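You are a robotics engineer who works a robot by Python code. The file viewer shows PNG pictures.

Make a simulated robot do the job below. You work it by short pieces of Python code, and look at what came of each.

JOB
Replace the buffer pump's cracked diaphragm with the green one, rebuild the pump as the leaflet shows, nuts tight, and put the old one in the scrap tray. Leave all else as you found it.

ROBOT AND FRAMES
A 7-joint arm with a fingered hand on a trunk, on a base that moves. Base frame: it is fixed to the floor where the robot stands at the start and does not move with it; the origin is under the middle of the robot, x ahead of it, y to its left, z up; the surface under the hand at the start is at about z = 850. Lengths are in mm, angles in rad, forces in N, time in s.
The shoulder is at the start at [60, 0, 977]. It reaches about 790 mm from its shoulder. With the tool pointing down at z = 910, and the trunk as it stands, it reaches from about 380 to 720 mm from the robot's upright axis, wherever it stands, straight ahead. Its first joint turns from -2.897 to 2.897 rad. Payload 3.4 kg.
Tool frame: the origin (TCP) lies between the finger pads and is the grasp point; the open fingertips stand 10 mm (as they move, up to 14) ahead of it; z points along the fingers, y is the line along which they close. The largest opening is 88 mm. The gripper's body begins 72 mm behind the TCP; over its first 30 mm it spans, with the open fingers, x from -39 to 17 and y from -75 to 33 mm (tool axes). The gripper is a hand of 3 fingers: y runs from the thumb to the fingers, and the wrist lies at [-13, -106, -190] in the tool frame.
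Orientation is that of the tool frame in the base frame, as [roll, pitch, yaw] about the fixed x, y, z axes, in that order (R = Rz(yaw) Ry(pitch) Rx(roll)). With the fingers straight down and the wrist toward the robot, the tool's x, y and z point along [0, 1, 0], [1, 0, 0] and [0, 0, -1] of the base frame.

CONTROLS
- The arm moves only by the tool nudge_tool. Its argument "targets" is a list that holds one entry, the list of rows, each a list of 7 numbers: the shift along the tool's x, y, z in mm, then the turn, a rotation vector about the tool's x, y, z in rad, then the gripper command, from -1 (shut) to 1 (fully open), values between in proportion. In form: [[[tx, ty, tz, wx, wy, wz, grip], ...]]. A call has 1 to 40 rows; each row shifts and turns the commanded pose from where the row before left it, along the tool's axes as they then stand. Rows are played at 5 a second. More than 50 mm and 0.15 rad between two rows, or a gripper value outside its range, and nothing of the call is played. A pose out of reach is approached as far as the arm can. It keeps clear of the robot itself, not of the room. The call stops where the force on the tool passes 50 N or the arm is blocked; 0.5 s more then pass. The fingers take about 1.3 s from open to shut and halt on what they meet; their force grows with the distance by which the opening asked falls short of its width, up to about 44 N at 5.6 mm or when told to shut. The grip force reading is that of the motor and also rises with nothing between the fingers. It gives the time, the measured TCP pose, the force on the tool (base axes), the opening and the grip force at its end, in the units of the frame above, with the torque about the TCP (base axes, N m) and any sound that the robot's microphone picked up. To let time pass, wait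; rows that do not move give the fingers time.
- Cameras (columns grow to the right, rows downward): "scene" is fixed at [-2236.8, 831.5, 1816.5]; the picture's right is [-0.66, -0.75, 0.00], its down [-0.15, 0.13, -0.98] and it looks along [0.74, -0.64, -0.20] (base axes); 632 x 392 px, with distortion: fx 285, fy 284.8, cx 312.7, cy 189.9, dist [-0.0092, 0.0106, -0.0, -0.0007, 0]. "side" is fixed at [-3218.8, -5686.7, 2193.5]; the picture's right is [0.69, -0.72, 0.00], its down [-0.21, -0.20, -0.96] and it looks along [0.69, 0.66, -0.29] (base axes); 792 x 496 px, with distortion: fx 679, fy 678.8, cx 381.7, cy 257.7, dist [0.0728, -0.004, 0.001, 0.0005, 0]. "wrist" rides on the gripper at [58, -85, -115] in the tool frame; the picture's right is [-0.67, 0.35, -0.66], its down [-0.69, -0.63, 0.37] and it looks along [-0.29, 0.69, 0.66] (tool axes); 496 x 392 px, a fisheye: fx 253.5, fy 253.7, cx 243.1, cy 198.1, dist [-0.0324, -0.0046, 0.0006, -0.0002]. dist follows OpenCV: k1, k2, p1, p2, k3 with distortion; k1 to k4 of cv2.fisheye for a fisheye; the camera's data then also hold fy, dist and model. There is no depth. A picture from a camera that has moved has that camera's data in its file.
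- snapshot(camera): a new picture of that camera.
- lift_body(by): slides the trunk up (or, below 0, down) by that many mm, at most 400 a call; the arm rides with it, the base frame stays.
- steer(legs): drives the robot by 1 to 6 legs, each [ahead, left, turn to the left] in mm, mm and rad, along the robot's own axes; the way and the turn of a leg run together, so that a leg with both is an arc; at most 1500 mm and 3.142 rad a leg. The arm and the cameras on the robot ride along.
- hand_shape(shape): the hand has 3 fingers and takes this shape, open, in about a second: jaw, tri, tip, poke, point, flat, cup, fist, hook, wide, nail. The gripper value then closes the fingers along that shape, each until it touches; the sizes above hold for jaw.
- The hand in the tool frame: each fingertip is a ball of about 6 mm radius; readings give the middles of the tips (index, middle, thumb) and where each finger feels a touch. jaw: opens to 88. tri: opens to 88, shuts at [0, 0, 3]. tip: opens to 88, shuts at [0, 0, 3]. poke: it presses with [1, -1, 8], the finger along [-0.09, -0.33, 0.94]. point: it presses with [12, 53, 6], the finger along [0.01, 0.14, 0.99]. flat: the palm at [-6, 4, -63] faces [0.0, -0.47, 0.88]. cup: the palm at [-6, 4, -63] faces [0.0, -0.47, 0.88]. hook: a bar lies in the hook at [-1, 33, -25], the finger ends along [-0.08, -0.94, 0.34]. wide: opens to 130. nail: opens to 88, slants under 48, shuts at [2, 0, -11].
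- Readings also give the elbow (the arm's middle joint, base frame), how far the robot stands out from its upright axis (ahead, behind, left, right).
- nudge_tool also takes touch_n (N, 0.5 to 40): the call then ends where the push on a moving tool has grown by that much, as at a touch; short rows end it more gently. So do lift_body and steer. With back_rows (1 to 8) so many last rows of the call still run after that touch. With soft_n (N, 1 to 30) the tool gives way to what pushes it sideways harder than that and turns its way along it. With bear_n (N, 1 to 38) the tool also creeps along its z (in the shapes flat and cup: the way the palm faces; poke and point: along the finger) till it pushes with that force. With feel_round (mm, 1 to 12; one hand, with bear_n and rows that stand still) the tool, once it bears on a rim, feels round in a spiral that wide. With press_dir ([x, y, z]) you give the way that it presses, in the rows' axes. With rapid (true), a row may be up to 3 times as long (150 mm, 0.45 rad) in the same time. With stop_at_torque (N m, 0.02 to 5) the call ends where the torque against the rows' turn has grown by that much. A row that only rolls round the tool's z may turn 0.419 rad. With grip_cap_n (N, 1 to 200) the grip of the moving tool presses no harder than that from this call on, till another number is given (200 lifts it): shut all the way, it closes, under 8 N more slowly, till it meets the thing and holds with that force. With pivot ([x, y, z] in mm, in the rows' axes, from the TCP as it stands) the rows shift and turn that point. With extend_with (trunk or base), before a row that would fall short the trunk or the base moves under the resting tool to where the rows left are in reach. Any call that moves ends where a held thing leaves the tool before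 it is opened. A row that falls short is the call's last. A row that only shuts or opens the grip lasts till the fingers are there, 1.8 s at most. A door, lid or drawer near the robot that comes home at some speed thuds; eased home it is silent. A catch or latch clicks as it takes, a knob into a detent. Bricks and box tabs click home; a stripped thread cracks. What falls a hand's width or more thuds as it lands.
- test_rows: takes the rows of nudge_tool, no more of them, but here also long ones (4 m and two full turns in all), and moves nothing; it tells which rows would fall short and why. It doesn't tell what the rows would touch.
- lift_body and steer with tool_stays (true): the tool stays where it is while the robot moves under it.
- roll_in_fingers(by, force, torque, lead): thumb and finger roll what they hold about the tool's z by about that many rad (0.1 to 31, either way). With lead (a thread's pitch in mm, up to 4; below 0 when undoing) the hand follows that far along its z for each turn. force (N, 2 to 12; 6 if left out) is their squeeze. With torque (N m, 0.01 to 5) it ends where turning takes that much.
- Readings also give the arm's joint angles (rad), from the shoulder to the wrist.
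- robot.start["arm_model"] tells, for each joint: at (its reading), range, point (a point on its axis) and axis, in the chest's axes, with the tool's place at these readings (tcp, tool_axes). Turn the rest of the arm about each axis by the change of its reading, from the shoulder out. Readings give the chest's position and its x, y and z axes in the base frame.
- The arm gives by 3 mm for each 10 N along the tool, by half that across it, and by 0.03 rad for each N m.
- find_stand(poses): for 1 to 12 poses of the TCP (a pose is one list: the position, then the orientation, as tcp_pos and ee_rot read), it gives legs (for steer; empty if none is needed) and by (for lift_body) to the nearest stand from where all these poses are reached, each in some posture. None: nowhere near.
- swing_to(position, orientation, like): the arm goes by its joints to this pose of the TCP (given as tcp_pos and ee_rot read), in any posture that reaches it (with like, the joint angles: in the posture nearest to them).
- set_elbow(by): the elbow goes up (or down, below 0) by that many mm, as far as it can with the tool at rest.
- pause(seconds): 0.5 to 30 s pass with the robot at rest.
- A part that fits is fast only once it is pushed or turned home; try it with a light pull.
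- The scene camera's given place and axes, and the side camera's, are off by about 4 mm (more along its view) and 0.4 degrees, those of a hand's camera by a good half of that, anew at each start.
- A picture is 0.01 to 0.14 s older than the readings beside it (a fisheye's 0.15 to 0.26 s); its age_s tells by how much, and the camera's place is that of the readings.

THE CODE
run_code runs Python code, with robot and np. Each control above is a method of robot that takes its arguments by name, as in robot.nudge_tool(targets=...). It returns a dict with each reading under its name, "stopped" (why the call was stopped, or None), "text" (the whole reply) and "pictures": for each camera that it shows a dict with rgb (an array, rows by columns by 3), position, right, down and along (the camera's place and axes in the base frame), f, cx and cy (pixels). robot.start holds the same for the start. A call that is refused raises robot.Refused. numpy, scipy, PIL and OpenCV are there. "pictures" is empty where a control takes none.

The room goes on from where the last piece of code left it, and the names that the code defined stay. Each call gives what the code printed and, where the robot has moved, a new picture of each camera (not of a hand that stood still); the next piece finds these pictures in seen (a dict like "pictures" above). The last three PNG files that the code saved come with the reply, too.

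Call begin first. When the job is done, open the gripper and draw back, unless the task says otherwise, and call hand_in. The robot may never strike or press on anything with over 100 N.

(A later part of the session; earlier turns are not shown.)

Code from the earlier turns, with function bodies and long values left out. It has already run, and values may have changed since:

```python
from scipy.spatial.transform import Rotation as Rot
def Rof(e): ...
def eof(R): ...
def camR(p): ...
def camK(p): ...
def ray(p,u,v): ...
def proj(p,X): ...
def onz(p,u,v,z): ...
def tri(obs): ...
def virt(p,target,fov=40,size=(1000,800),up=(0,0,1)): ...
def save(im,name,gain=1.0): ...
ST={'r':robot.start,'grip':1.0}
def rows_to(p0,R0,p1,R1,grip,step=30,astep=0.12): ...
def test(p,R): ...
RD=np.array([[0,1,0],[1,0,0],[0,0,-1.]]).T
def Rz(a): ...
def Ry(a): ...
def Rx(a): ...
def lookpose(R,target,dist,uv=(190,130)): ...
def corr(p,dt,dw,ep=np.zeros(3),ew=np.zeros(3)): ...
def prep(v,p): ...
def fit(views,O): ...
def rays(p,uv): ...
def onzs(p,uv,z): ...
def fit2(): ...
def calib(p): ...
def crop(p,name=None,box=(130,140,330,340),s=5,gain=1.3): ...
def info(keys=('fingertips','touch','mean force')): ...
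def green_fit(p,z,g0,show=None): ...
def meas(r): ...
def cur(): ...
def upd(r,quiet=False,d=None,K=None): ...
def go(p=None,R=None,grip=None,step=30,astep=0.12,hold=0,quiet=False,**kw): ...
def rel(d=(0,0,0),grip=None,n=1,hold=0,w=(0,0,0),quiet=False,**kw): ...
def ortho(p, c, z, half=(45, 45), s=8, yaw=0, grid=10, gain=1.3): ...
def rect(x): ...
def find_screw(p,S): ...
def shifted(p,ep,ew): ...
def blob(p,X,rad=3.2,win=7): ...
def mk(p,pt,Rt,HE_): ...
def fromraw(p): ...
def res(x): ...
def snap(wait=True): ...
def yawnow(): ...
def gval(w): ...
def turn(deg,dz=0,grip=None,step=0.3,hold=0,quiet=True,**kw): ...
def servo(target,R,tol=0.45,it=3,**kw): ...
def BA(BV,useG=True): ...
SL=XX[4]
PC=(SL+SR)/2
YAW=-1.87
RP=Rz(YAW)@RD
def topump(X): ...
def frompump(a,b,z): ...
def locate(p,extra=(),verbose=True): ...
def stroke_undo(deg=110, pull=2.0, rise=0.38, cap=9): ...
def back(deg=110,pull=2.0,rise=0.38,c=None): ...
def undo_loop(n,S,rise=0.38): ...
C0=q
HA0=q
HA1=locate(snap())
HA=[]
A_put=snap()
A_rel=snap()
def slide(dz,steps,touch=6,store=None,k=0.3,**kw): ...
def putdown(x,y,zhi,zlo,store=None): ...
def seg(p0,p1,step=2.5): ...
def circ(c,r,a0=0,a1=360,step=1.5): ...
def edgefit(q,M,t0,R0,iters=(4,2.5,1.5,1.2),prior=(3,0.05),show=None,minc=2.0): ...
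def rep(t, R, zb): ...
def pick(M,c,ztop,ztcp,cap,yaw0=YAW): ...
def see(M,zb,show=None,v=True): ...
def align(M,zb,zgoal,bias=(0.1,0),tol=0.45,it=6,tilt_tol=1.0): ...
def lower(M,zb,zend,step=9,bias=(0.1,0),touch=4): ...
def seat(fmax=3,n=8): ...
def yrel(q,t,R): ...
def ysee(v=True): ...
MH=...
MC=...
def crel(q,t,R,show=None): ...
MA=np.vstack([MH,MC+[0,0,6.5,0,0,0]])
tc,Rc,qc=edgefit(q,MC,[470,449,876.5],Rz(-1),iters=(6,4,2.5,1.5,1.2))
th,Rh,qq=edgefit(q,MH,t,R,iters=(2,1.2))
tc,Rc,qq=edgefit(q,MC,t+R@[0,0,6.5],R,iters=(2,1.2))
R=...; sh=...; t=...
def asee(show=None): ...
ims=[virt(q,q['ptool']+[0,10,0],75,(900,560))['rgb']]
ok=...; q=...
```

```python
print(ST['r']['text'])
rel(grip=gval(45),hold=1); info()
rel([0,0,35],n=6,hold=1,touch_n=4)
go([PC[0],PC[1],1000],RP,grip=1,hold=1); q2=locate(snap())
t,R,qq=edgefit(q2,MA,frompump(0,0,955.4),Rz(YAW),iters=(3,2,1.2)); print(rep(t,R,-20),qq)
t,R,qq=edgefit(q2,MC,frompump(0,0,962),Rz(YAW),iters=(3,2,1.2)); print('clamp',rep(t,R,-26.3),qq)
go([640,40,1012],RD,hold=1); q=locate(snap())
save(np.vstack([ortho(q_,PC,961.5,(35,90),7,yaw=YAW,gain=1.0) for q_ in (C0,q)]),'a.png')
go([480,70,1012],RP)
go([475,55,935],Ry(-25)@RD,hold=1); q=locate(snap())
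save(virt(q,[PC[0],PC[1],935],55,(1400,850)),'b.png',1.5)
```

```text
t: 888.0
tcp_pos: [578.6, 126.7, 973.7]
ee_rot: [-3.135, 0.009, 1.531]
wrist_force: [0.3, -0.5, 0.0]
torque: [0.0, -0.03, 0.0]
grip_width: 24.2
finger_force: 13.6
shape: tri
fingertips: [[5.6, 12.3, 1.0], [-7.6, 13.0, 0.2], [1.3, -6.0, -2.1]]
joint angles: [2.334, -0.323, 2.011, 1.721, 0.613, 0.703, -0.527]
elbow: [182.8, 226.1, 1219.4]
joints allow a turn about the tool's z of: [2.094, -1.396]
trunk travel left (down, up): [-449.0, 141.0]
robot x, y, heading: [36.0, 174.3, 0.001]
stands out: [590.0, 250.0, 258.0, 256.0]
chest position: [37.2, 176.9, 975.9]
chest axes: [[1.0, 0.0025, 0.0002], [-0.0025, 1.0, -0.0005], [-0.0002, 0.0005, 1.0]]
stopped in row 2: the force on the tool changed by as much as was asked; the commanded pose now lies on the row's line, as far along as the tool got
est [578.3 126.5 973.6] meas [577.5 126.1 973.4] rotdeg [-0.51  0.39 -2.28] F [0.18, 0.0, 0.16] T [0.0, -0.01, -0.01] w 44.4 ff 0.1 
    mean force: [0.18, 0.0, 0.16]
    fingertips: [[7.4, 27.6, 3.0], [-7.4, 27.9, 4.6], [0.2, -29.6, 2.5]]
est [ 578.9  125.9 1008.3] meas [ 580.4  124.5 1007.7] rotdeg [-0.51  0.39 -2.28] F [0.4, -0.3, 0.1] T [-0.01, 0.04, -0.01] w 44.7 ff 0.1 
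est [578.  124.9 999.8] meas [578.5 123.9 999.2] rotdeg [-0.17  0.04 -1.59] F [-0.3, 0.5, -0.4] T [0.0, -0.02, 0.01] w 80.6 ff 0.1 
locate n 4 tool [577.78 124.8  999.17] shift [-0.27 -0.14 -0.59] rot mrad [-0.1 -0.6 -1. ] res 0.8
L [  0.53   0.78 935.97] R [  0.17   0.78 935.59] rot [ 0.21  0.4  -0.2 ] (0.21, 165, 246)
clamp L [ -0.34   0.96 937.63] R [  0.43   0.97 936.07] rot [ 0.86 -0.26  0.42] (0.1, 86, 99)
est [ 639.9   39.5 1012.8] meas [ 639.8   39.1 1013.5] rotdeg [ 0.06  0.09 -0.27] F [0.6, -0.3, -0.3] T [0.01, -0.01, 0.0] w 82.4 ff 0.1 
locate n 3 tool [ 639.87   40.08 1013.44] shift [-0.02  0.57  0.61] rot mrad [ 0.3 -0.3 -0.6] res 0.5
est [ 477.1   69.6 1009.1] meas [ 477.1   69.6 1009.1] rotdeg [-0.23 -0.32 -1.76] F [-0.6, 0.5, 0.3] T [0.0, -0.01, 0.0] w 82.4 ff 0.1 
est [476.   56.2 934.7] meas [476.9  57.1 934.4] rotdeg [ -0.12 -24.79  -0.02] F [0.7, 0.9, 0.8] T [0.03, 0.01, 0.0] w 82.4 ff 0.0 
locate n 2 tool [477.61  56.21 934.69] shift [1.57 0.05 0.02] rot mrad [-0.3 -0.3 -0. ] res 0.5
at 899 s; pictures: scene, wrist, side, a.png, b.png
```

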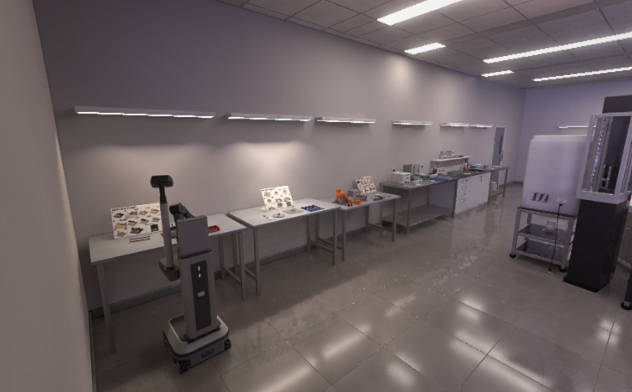

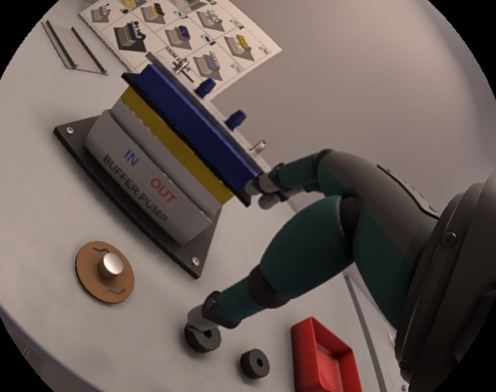

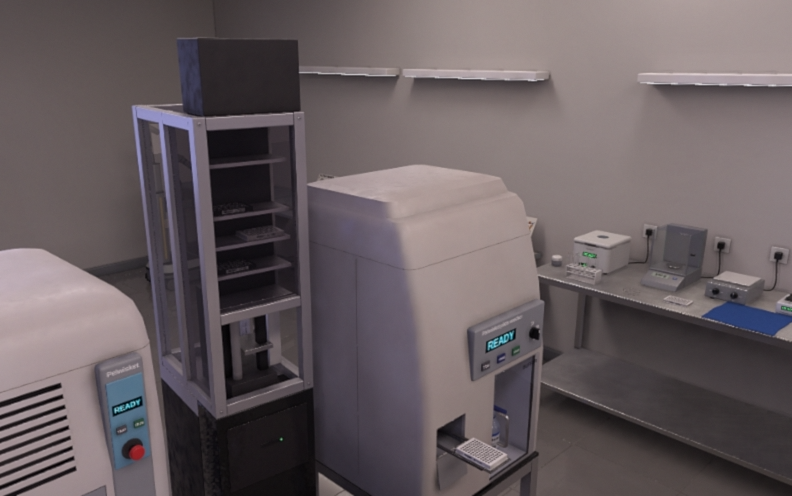

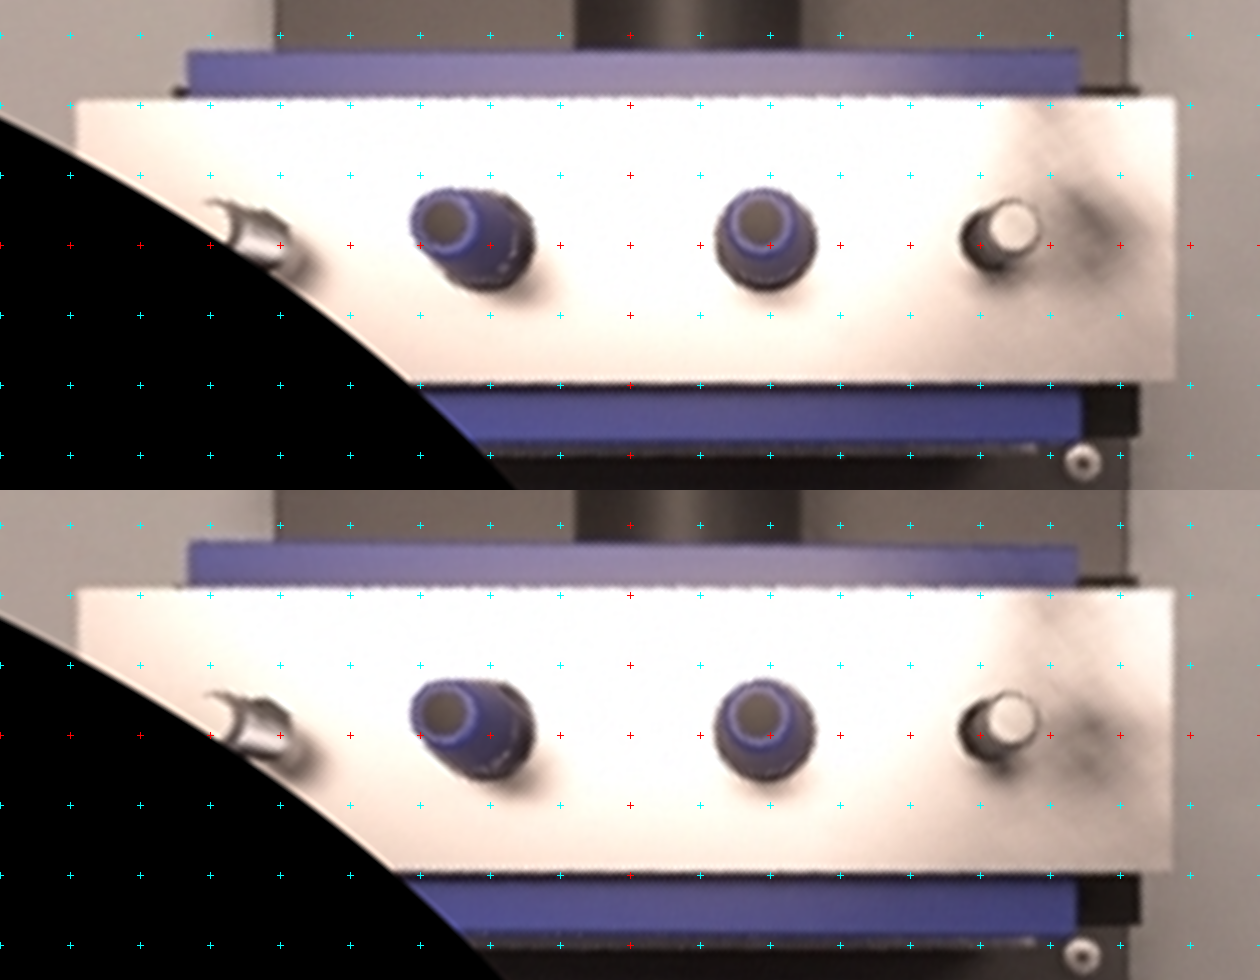

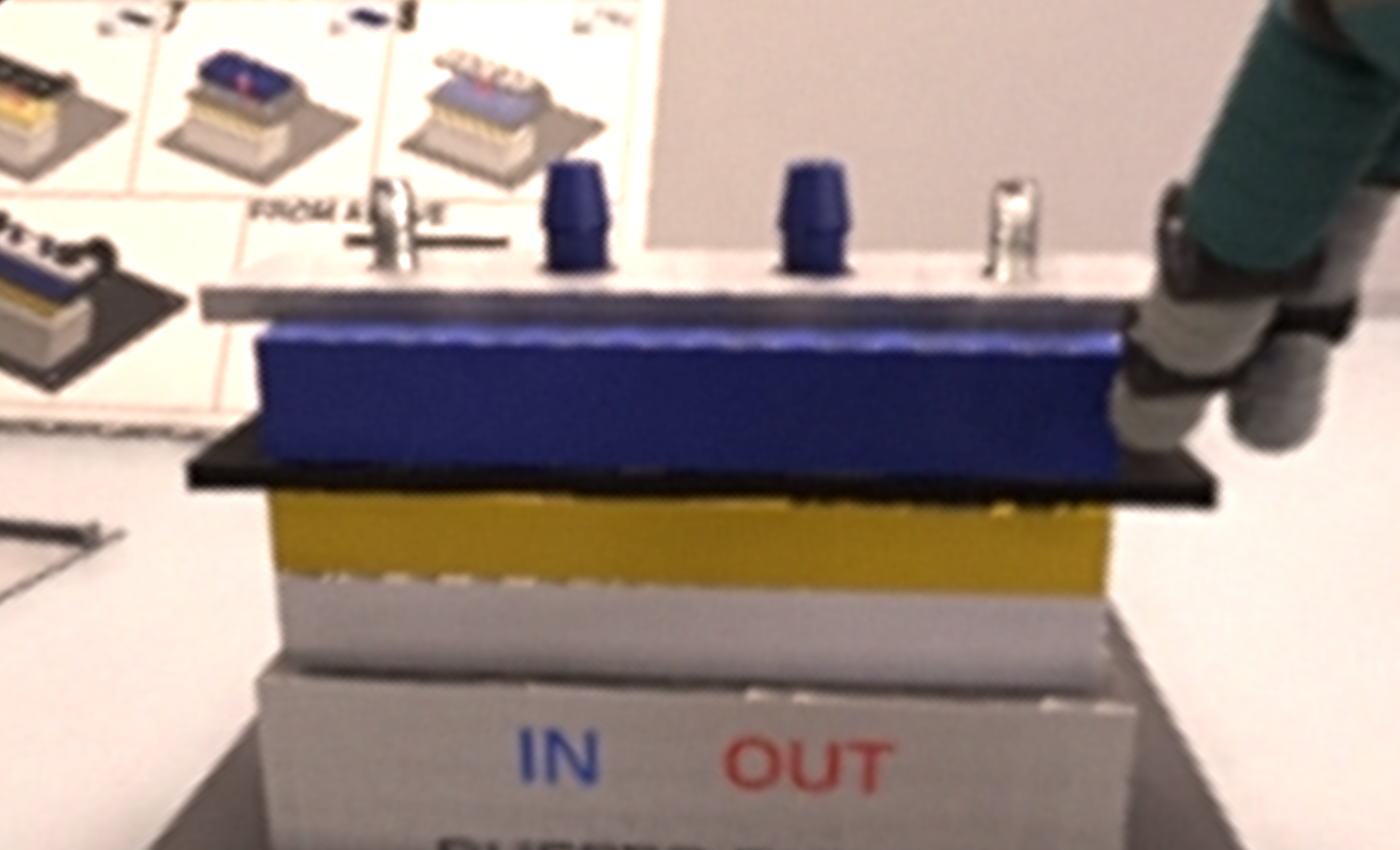

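```python
go([480,40,1050],RD)
upd(robot.hand_shape(shape='tip'),True)
r=upd(robot.swing_to(position=[480,40,1050],orientation=[float(a) for a in eof(RD)],like=[0.3,-0.1,0,1.8,0.2,0.9,-0.4])); info(('joint','elbow'))
MN=np.vstack([circ([0,0,0],14.4,-120,70,step=1.2),circ([0,0,0],4.4,step=0.8),circ([0,0,0],14.4,70,200,step=2)])
def nutfit(q,c,ztop,show=None,zs=0.05):
    t,R,qq=edgefit(q,MN,np.array([c[0],c[1],ztop]),np.eye(3),iters=(4,2.5,1.5,1.2),prior=(np.array([3,3,zs]),1e-4),minc=1.0,show=show); return t,qq
def picknut(c):
    go([c[0],c[1],960],RD,grip=gval(44),step=25)
    go([c[0],c[1],877],RD,step=15,hold=1); q=snap()
    t,qq=nutfit(q,c,865.7); print('nut',t.round(2),qq); ims=[ortho(q,t,865.7,(25,25),12,grid=5,gain=1.8)]
    go([t[0],t[1],863],RD,step=4,hold=1,touch_n=3)
    for i in range(3):
        q=snap(); t,qq=nutfit(q,t,865.7); e=t+[0,0,-2.7]-q['ptool']; print('err',e.round(2),qq)
        if np.abs(e).max()<0.7: break
        rel(e*0.85,hold=1,quiet=True)
    ims.append(ortho(q,t,865.7,(25,25),12,grid=5,gain=1.8))
    rel(grip=-1,hold=4,grip_cap_n=9); info()
    rel([0,0,25],n=5,hold=2); info()
    q=snap(); ims.append(ortho(q,q['ptool'],q['ptool'][2]+2.6,(25,25),12,grid=5,gain=1.8))
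    t,qq=nutfit(q,q['ptool'],q['ptool'][2]+2.6); print('inhand',(t-q['ptool']).round(2),qq)
    save(np.hstack(ims),'a.png')
picknut([465.2,14.1])
```

```text
est [ 479.7   39.9 1051.1] meas [ 479.4   39.8 1052. ] rotdeg [ 0.11  0.09 -0.1 ] F [-0.7, -0.2, -0.1] T [-0.01, 0.0, -0.01] w 82.4 ff 0.1 
est [ 480.    39.9 1050. ] meas [ 480.    39.9 1050. ] rotdeg [ 0.11 -0.21 -0.1 ] F [0.2, 0.0, 0.0] T [-0.01, 0.02, -0.02] w 82.3 ff 0.1 
    joint angles: [0.333, -0.119, -0.152, 1.794, 0.344, 0.904, -0.62]
    elbow: [98.6, 171.8, 1237.4]
est [465.5  14.6 961. ] meas [465.7  15.  961.9] rotdeg [-0.4   0.09 -0.05] F [0.4, -0.3, -0.1] T [-0.04, -0.03, 0.05] w 43.4 ff 0.1 
est [465.9  14.  876.4] meas [466.4  13.9 876. ] rotdeg [ 0.29  0.21 -0.05] F [0.3, -0.2, -0.2] T [0.0, -0.01, -0.01] w 43.4 ff 0.1 
nut [465.91  13.34 865.7 ] (0.2, 69, 89)
est [465.7  13.6 863.2] meas [465.1  14.2 863.5] rotdeg [ 0.17 -0.26 -0.05] F [0.5, -1.4, 0.4] T [0.0, -0.01, -0.02] w 43.4 ff 0.1 
err [ 0.58 -0.03 -0.16] (0.28, 66, 89)
est [465.5  13.8 863.3] meas [465.1  14.2 863.6] rotdeg [ 0.17 -0.26 -0.05] F [-0.14, 0.05, 0.19] T [0.0, -0.01, 0.01] w 22.1 ff 9.0 
    mean force: [-0.14, 0.05, 0.19]
    fingertips: [[1.5, 16.5, 3.6], [-7.4, -3.5, -45.0], [0.3, -18.7, 1.6]]
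    touch: [[-0.2, 13.5, 4.5], -, [0.8, -14.5, 2.6]]
est [465.4  13.7 888. ] meas [465.2  13.5 887.3] rotdeg [ 0.17 -0.26 -0.05] F [-0.34, 0.3, -0.12] T [0.0, 0.01, -0.03] w 22.0 ff 9.1 
    mean force: [-0.34, 0.3, -0.12]
    fingertips: [[-0.3, 17.2, 2.7], [-7.3, -2.8, -49.4], [0.2, -19.2, 3.5]]
    touch: [[-0.9, 12.5, 3.4], -, [0.8, -14.8, 2.7]]
inhand [ 0.09 -0.06  2.59] (0.32, 53, 89)
at 913 s; pictures: scene, wrist, side, a.png
```

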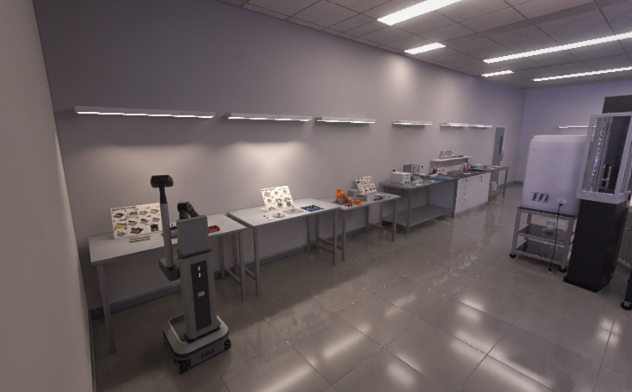

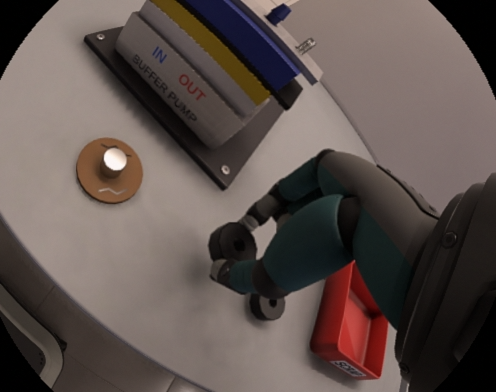

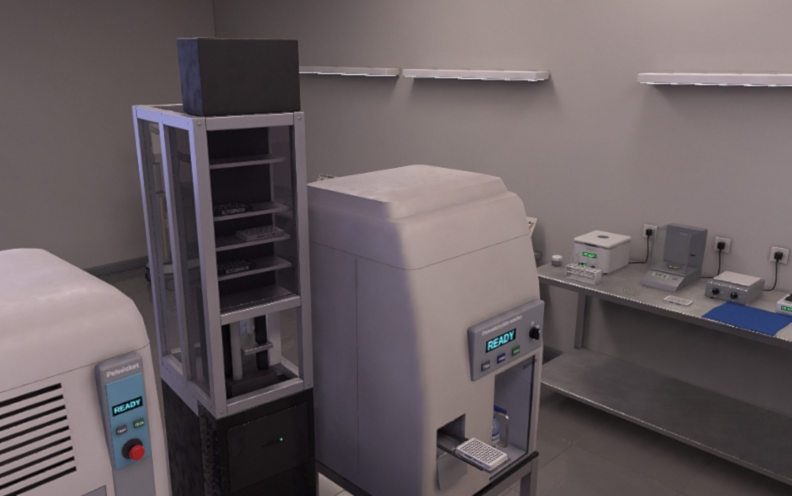

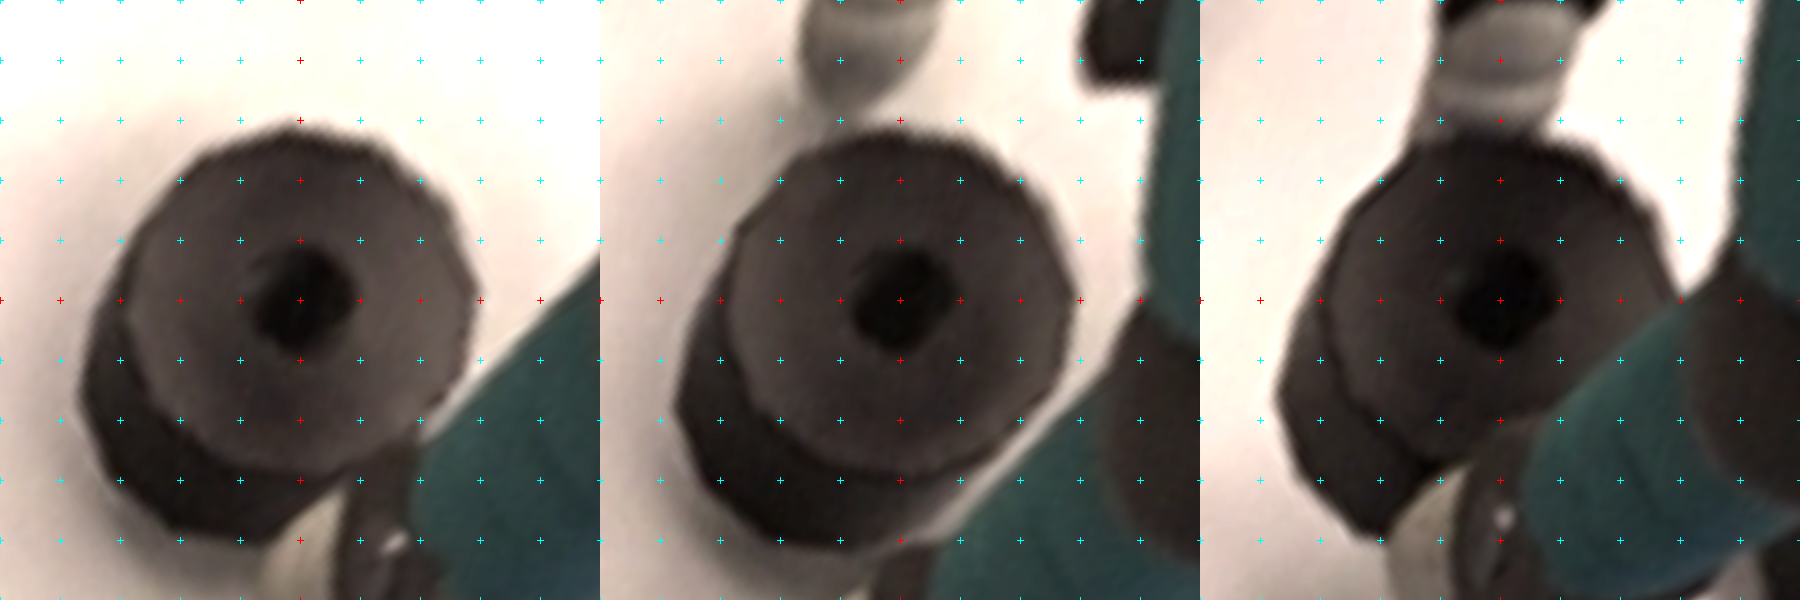

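```python
def placenut(S):
    p,_=cur()
    go([p[0],p[1],1015],RD,step=20)
    go([S[0],S[1],1015],Rz(55)@RD,step=20,hold=1)
    go([S[0],S[1],993],Rz(55)@RD,step=8,hold=1)
    for i in range(5):
        q=locate(snap()); t,qq=nutfit(q,q['ptool'],q['ptool'][2]+2.6); e=(S-t)[:2]; print('  nut off by',(-e).round(2),qq,'inhand',(t-q['ptool']).round(2))
        if np.hypot(*e)<0.45 or i==4: break
        rel([0.8*e[0],0.8*e[1],0],hold=1,quiet=True)
    r=rel([0,0,-19],n=16,touch_n=2); r=rel(hold=3); info()
    q=locate(snap()); t,qq=nutfit(q,q['ptool'],q['ptool'][2]+2.6); print('  nut off by',(t-S).round(2),qq)
    save(np.hstack([virt(q,S,30,(700,700))['rgb'],ortho(q,S,q['ptool'][2]+2.6,(35,35),10,grid=5,gain=1)]),'a.png',1.6)
placenut(SL)
```

```text
est [ 465.5   13.2 1015.4] meas [ 465.5   12.8 1015.8] rotdeg [-0.06  0.15  0.01] F [1.1, 0.7, -0.7] T [-0.02, -0.02, -0.02] w 21.8 ff 9.2 
est [ 579.4  177.1 1014. ] meas [ 579.2  176.9 1013.2] rotdeg [-0.08 -0.49 55.3 ] F [-0.2, -0.9, -0.5] T [0.02, 0.0, -0.06] w 21.8 ff 9.2 
est [578.8 177.6 993.2] meas [577.2 177.8 993.6] rotdeg [ 0.27  0.38 54.79] F [0.7, 0.4, -0.1] T [0.0, 0.0, 0.02] w 21.8 ff 8.3 
locate n 2 tool [579.09 177.77 992.67] shift [ 0.24  0.22 -0.51] rot mrad [ 0.  -0.1  0.9] res 0.5
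  nut off by [-0.24 -0.05] (0.4, 42, 89) inhand [ 0.22 -0.38  2.59]
est [578.8 178.6 988.4] meas [578.8 178.6 988.4] rotdeg [ 0.27  0.38 54.79] F [-0.3, 0.3, 0.2] T [0.01, -0.03, -0.04] w 21.8 ff 9.0 STOP stopped in row 7: the force on the tool changed by as much as was asked; the commanded pos
est [578.8 178.6 988.4] meas [578.8 178.6 988.5] rotdeg [ 0.27  0.38 54.79] F [0.63, -0.45, -0.26] T [-0.01, -0.03, -0.02] w 21.8 ff 9.0 
    mean force: [0.63, -0.45, -0.26]
    fingertips: [[0.1, 17.0, 3.2], [-6.8, -2.1, -50.3], [0.2, -19.0, 3.0]]
    touch: [[-0.9, 12.9, 2.6], -, [0.8, -14.1, 3.0]]
locate n 3 tool [579.17 178.23 987.44] shift [ 0.37 -0.37 -0.99] rot mrad [ 0.5 -0.3  0.9] res 1.3
  nut off by [ 0.02  0.11 13.04] (0.34, 41, 89)
at 923 s; pictures: scene, wrist, side, a.png
```

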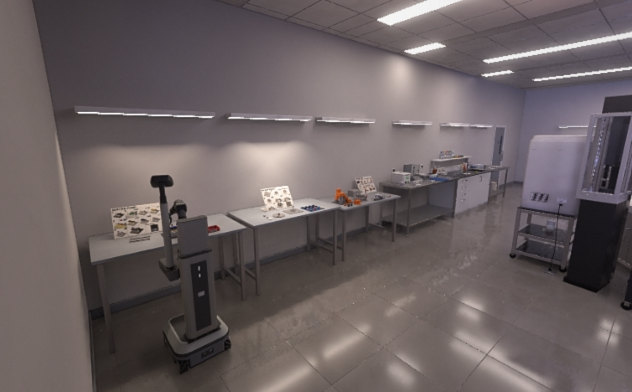

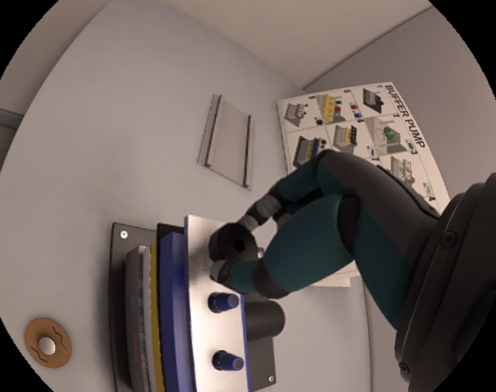

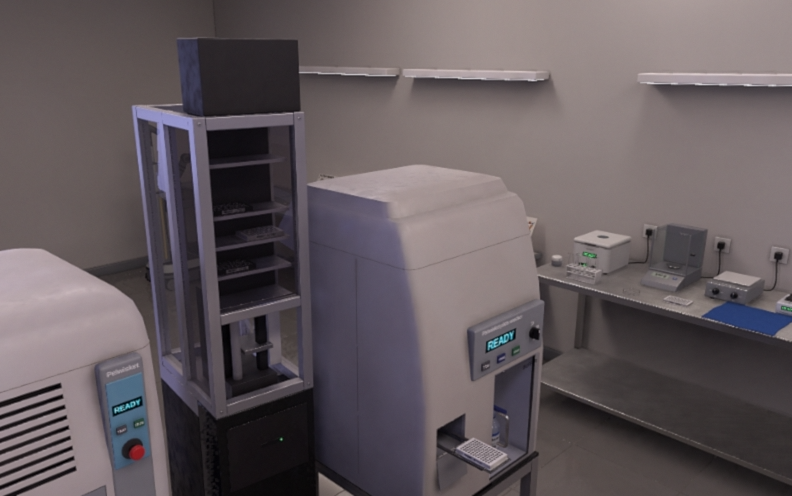

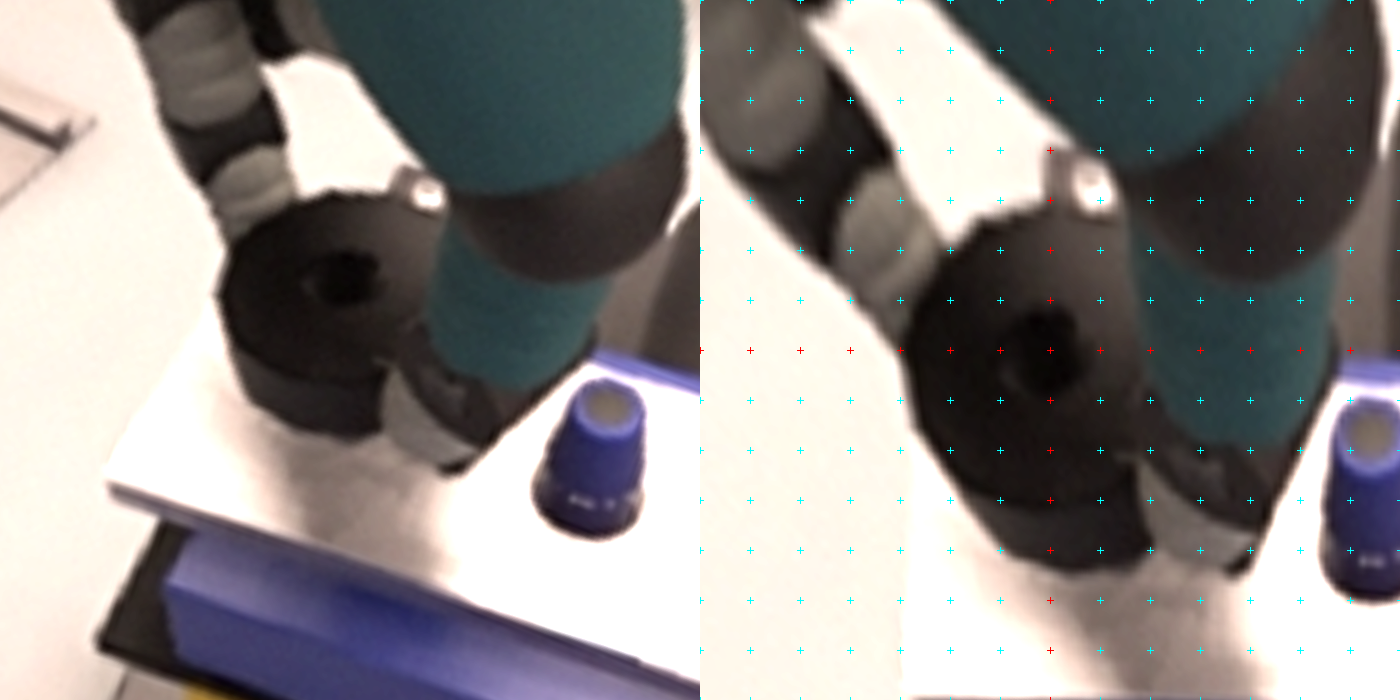

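```python
def down_until(fz=2.5,step=1.2,n=12,zmin=975):
    for i in range(n):
        F=np.array(ST['r'].get('mean force',[0,0,0])); c=np.where(np.abs(F[:2])>0.9,np.clip(0.25*F[:2],-0.5,0.5),0)
        r=rel([c[0],c[1],-step],hold=3)
        if r['mean force'][2]>fz or ST['p'][2]<zmin: break
down_until(); info()
q=locate(snap())
save(np.hstack([virt(q,SL,30,(700,700))['rgb'],ortho(q,SL,q['ptool'][2]+2.6,(35,35),10,grid=5,gain=1)]),'a.png',1.6)
```

```text
est [579.  178.6 986.8] meas [579.4 178.7 985.8] rotdeg [ 0.27  0.38 54.9 ] F [1.35, -0.16, 0.12] T [0.0, -0.04, 0.01] w 21.7 ff 9.1 
est [578.9 178.4 985.3] meas [577.9 177.7 984.7] rotdeg [ 0.27  0.38 54.9 ] F [0.82, -0.17, 0.2] T [-0.01, -0.03, 0.01] w 21.6 ff 9.2 
est [578.6 177.9 984.2] meas [578.  176.9 984.4] rotdeg [ 0.27  0.38 54.79] F [0.7, -0.52, 0.0] T [-0.02, -0.03, 0.0] w 21.5 ff 9.4 
est [578.4 178.1 982.9] meas [577.8 178.5 982.5] rotdeg [ 0.27  0.38 54.79] F [0.93, -0.54, 0.17] T [-0.01, -0.02, -0.01] w 21.5 ff 9.8 
est [578.8 178.2 981.6] meas [579.2 178.5 981.6] rotdeg [ 0.27  0.38 54.79] F [1.35, -0.64, 0.57] T [0.02, -0.04, 0.0] w 21.5 ff 8.9 
est [579.  178.1 980.1] meas [578.6 178.  979.4] rotdeg [ 0.27  0.38 54.9 ] F [0.2, 0.04, -0.16] T [-0.03, -0.02, 0.05] w 21.5 ff 9.0 
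est [578.8 178.  978.9] meas [578.3 177.8 979. ] rotdeg [ 0.27  0.38 54.79] F [0.86, -0.39, 0.14] T [-0.01, 0.0, 0.01] w 21.5 ff 9.3 
est [579.1 178.1 977.9] meas [580.  178.2 978.1] rotdeg [ 0.27  0.38 54.79] F [2.17, -0.25, -0.04] T [-0.01, -0.02, 0.0] w 21.4 ff 8.9 
est [579.4 178.  976.9] meas [578.9 177.9 977.4] rotdeg [ 0.27  0.38 54.79] F [1.3, -0.82, 1.75] T [0.04, -0.02, -0.01] w 21.4 ff 9.3 
est [579.5 178.  976.1] meas [579.1 177.8 977.2] rotdeg [ 0.33  0.28 54.9 ] F [0.17, -0.44, 3.39] T [0.02, -0.06, 0.02] w 21.5 ff 9.1 
    mean force: [0.17, -0.44, 3.39]
    fingertips: [[0.1, 17.0, 3.2], [-6.8, -2.1, -50.3], [0.2, -19.0, 3.0]]
    touch: [[-1.7, 14.1, 3.4], -, [-0.6, -14.8, 2.2]]
locate n 2 tool [580.11 177.44 976.31] shift [ 0.56 -0.53  0.18] rot mrad [-0.2 -0.2  0.1] res 0.1
at 932 s; pictures: scene, wrist, side, a.png
```

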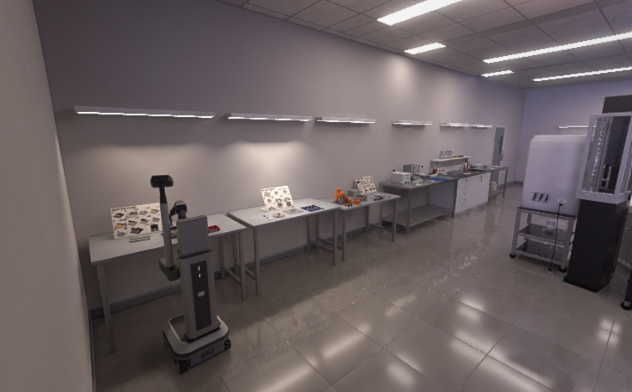

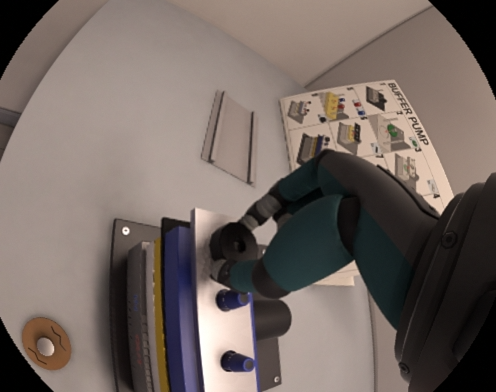

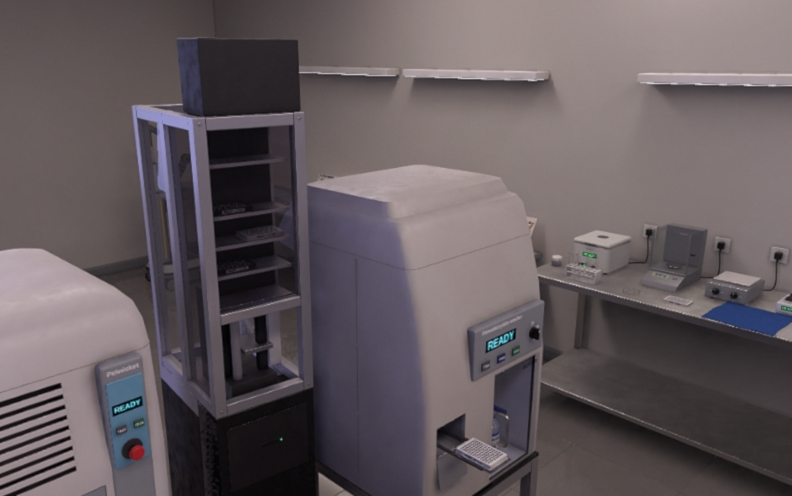

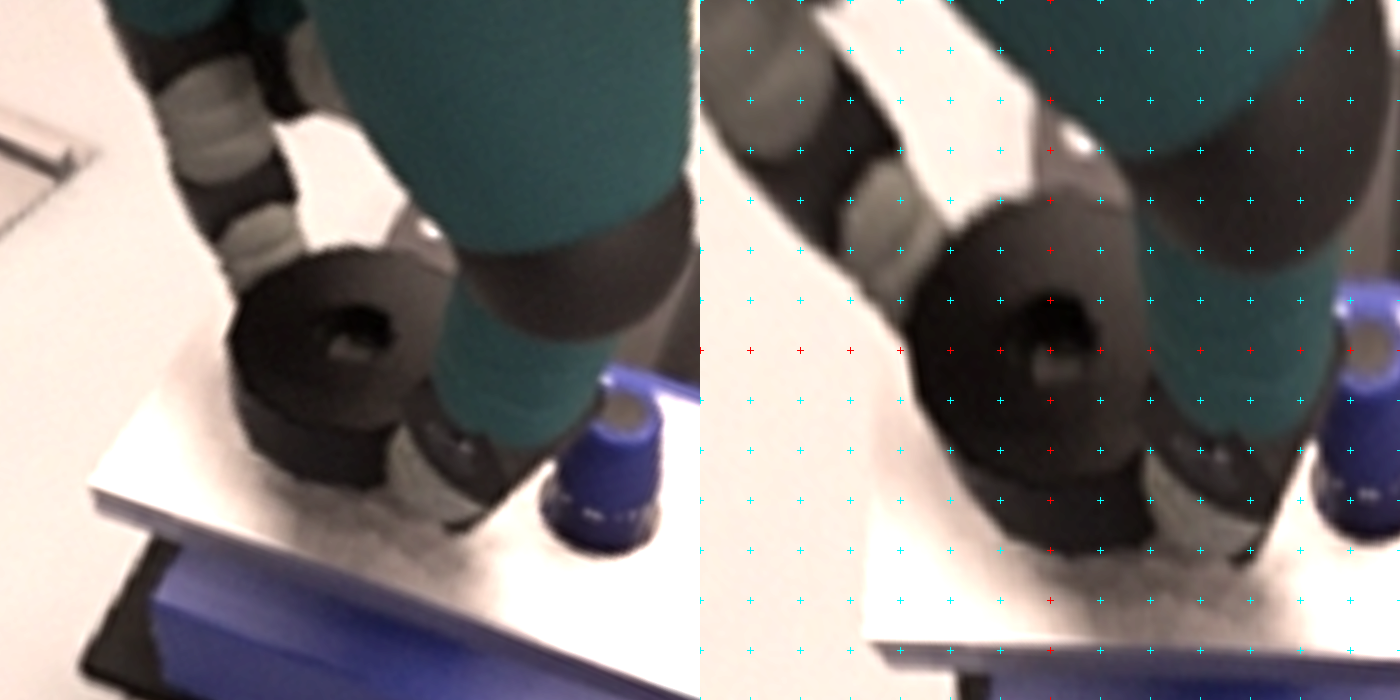

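```python
def nutz(q,S):
    # height of the nut's top from where its centre is seen, as it lies on the stud's axis
    t,R,qq=edgefit(q,MN,np.array([S[0],S[1],q['ptool'][2]+2.6]),np.eye(3),iters=(4,2.5,1.5,1.2),prior=(np.array([.08,.08,3]),1e-4),minc=1.0); return round(t[2],2),qq
def tstroke(S,first=False,push=1.0,cap=9,tq=0.15,pull=False):
    if not first:
        rel(grip=-1,quiet=True,grip_cap_n=cap)
        if push: rel([0,0,-push],quiet=True)
    y0=yawnow()
    r=turn(-55-y0,step=0.17,hold=2,stop_at_torque=tq)
    print('turned %.0f'%(yawnow()-y0),'F',r.get('mean force',r['wrist_force']),'Tz',r['torque'][2],'w',r['grip_width'],ST['p'].round(1),r['stopped'] or '')
    st=r['stopped']
    if pull:
        r=rel([0,0,3],hold=3,quiet=True); print('   pull',r['mean force']); rel([0,0,-3],quiet=True)
    return st
def tback(S,push=1.0,drop=0.38):
    rel([0,0,push-drop],quiet=True)
    rel(grip=gval(38),quiet=True)
    q=locate(snap(),verbose=False); print('   nut top',nutz(q,S),'tool',q['ptool'].round(1))
    turn(55-yawnow(),step=0.35,hold=1)
    e=np.r_[S[:2]-ST['p'][:2],0]
    if np.abs(e).max()>0.7: rel(e,quiet=True)
    return q
st=tstroke(SL,first=True,pull=True); info()
if not st:
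    q=tback(SL)
    st=tstroke(SL,pull=True)
    if not st: q=tback(SL)
save(np.hstack([virt(q,SL,30,(700,700))['rgb'],ortho(q,SL,979.5,(35,35),10,grid=5,gain=1)]),'a.png',1.6)
```

```text
turned -110 F [-0.07, -2.36, 3.33] Tz 0.03 w 22.4 [579.9 177.7 976. ] 
   pull [-0.65, -2.73, -1.45]
    fingertips: [[-0.1, 16.3, 4.0], [-6.8, -2.1, -50.3], [1.4, -17.8, 1.8]]
    touch: [[-0.2, 13.8, 3.7], -, [0.7, -13.9, 1.8]]
   nut top (np.float64(980.09), (0.3, 56, 89)) tool [580.2 178.7 975.8]
turned -109 F [2.3, -2.24, 0.12] Tz 0.06 w 21.5 [580.  177.8 975.2] 
   pull [1.34, -2.25, -4.06]
   nut top (np.float64(979.48), (0.39, 58, 89)) tool [579.9 177.6 975.2]
at 952 s; pictures: scene, wrist, side, a.png
```

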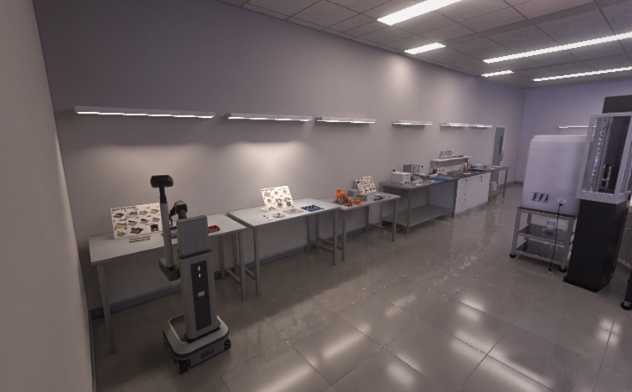

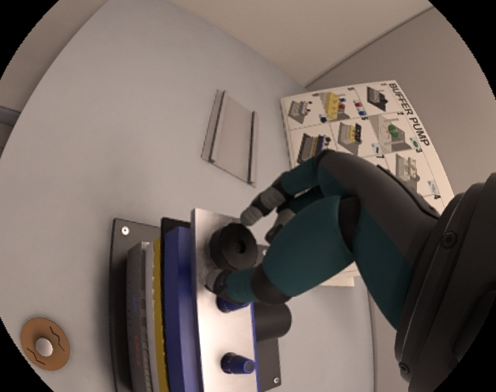

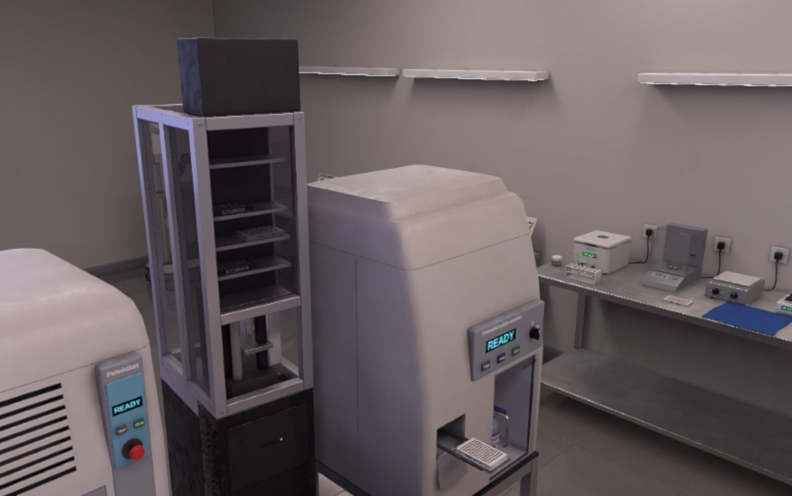

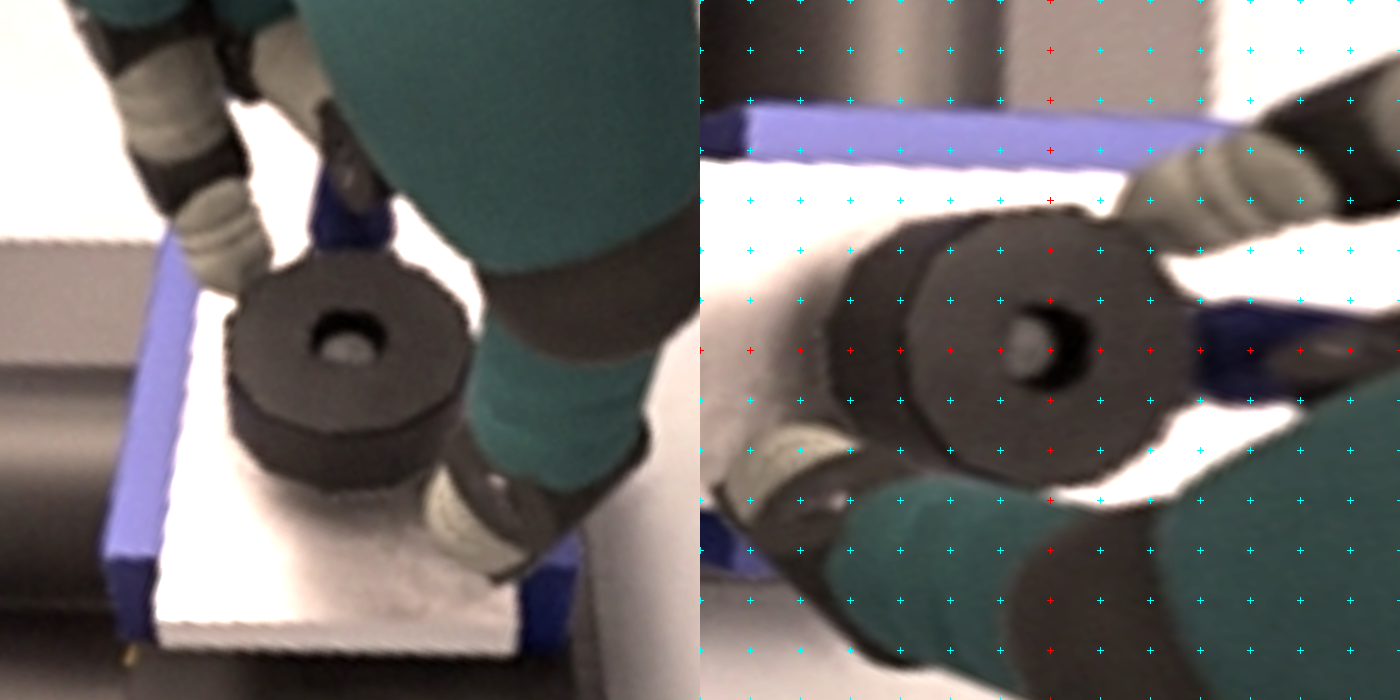

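```python
import inspect
print(info())
```

```text
    fingertips: [[0.0, 25.2, 2.7], [-7.6, -3.0, -39.4], [-1.0, -26.2, 1.5]]
None
at 952 s; pictures: none, as the robot has not moved
```

```python
for i in range(4):
    st=tstroke(SL)
    if st: break
    q=tback(SL)
print(ST['p'],yawnow())
q=locate(snap()); save(virt(q,SL,35,(700,700))['rgb'],'a.png',1.6)
```

```text
turned -110 F [2.52, -0.9, 0.37] Tz 0.02 w 25.3 [579.2 178.1 974.6] 
   nut top (np.float64(979.45), (0.36, 48, 89)) tool [578.6 178.4 975.3]
turned -109 F [0.68, -1.37, 0.28] Tz 0.04 w 22.7 [579.5 178.3 974.1] 
   nut top (np.float64(978.67), (0.34, 60, 89)) tool [579.4 178.1 974.6]
turned -110 F [1.28, -0.65, 1.45] Tz 0.05 w 24.6 [579.9 177.  974.1] 
   nut top (np.float64(978.41), (0.39, 48, 89)) tool [579.2 176.7 974.2]
turned -110 F [-0.68, -2.78, 0.73] Tz 0.05 w 20.3 [580.3 177.5 974.7] 
   nut top (np.float64(978.25), (0.22, 54, 89)) tool [580.3 177.9 974. ]
[579.36  177.011 974.685] 55.30255440955847
locate n 2 tool [579.08 177.59 973.7 ] shift [-0.28  0.58 -0.99] rot mrad [0.3 0.2 0.6] res 0.4
at 991 s; pictures: scene, wrist, side, a.png
```

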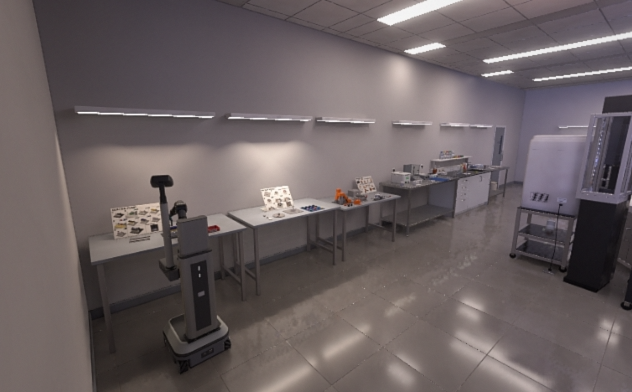

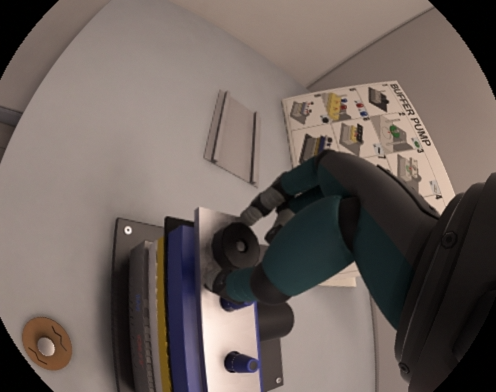

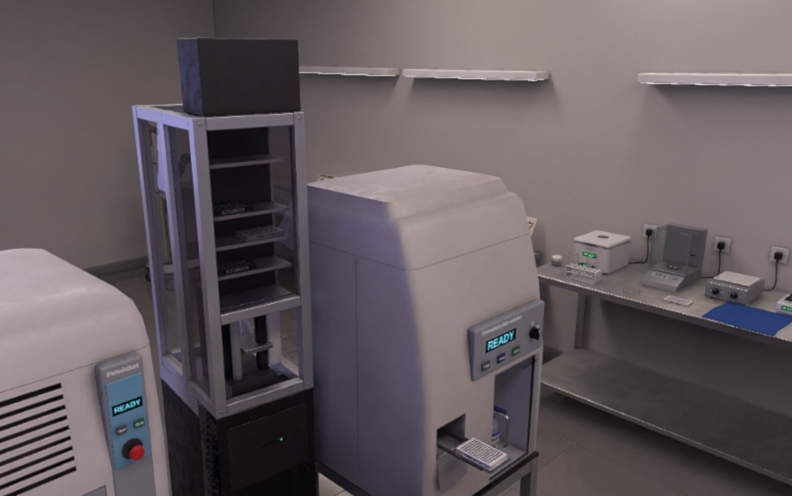

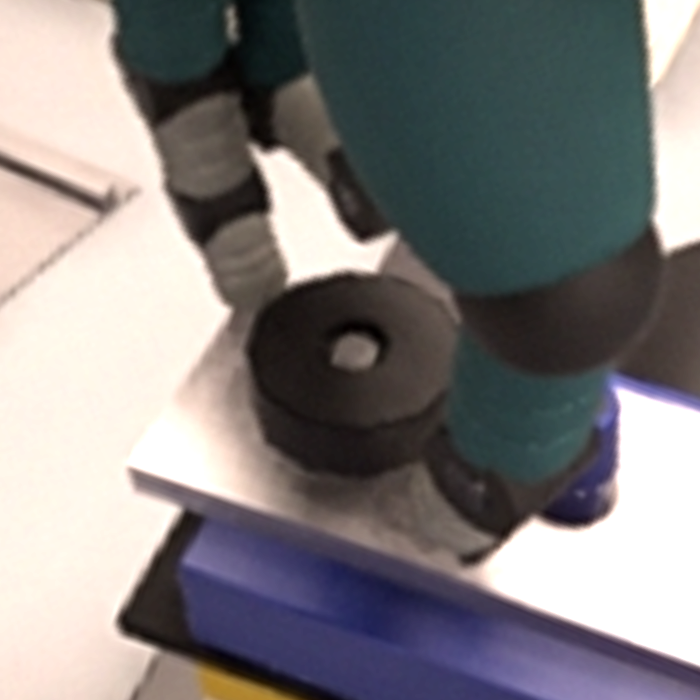

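```python
rel([0,0,-0.4],quiet=True)
for i in range(3):
    st=tstroke(SL)
    if st: break
    q=tback(SL)
print(ST['p'],yawnow())
q=locate(snap()); save(virt(q,SL,35,(700,700))['rgb'],'a.png',1.6)
```

```text
turned -110 F [-0.07, -0.48, 0.41] Tz 0.02 w 24.6 [578.7 176.8 972.8] 
   nut top (np.float64(978.28), (0.29, 59, 89)) tool [579.1 178.3 973.2]
turned -110 F [1.1, -1.4, 0.13] Tz 0.01 w 26.9 [579.2 176.7 972.5] 
   nut top (np.float64(977.66), (0.26, 43, 89)) tool [579.6 178.2 972.2]
turned -110 F [2.82, -2.1, 0.55] Tz 0.02 w 22.3 [579.9 177.5 972.4] 
   nut top (np.float64(977.55), (0.39, 37, 89)) tool [579.1 177.7 972.4]
[579.417 177.805 972.798] 55.07324882540376
locate n 2 tool [578.99 177.17 971.38] shift [-0.43 -0.63 -1.42] rot mrad [-0.2  0.1  1.2] res 0.6
at 1019 s; pictures: scene, wrist, side, a.png
```

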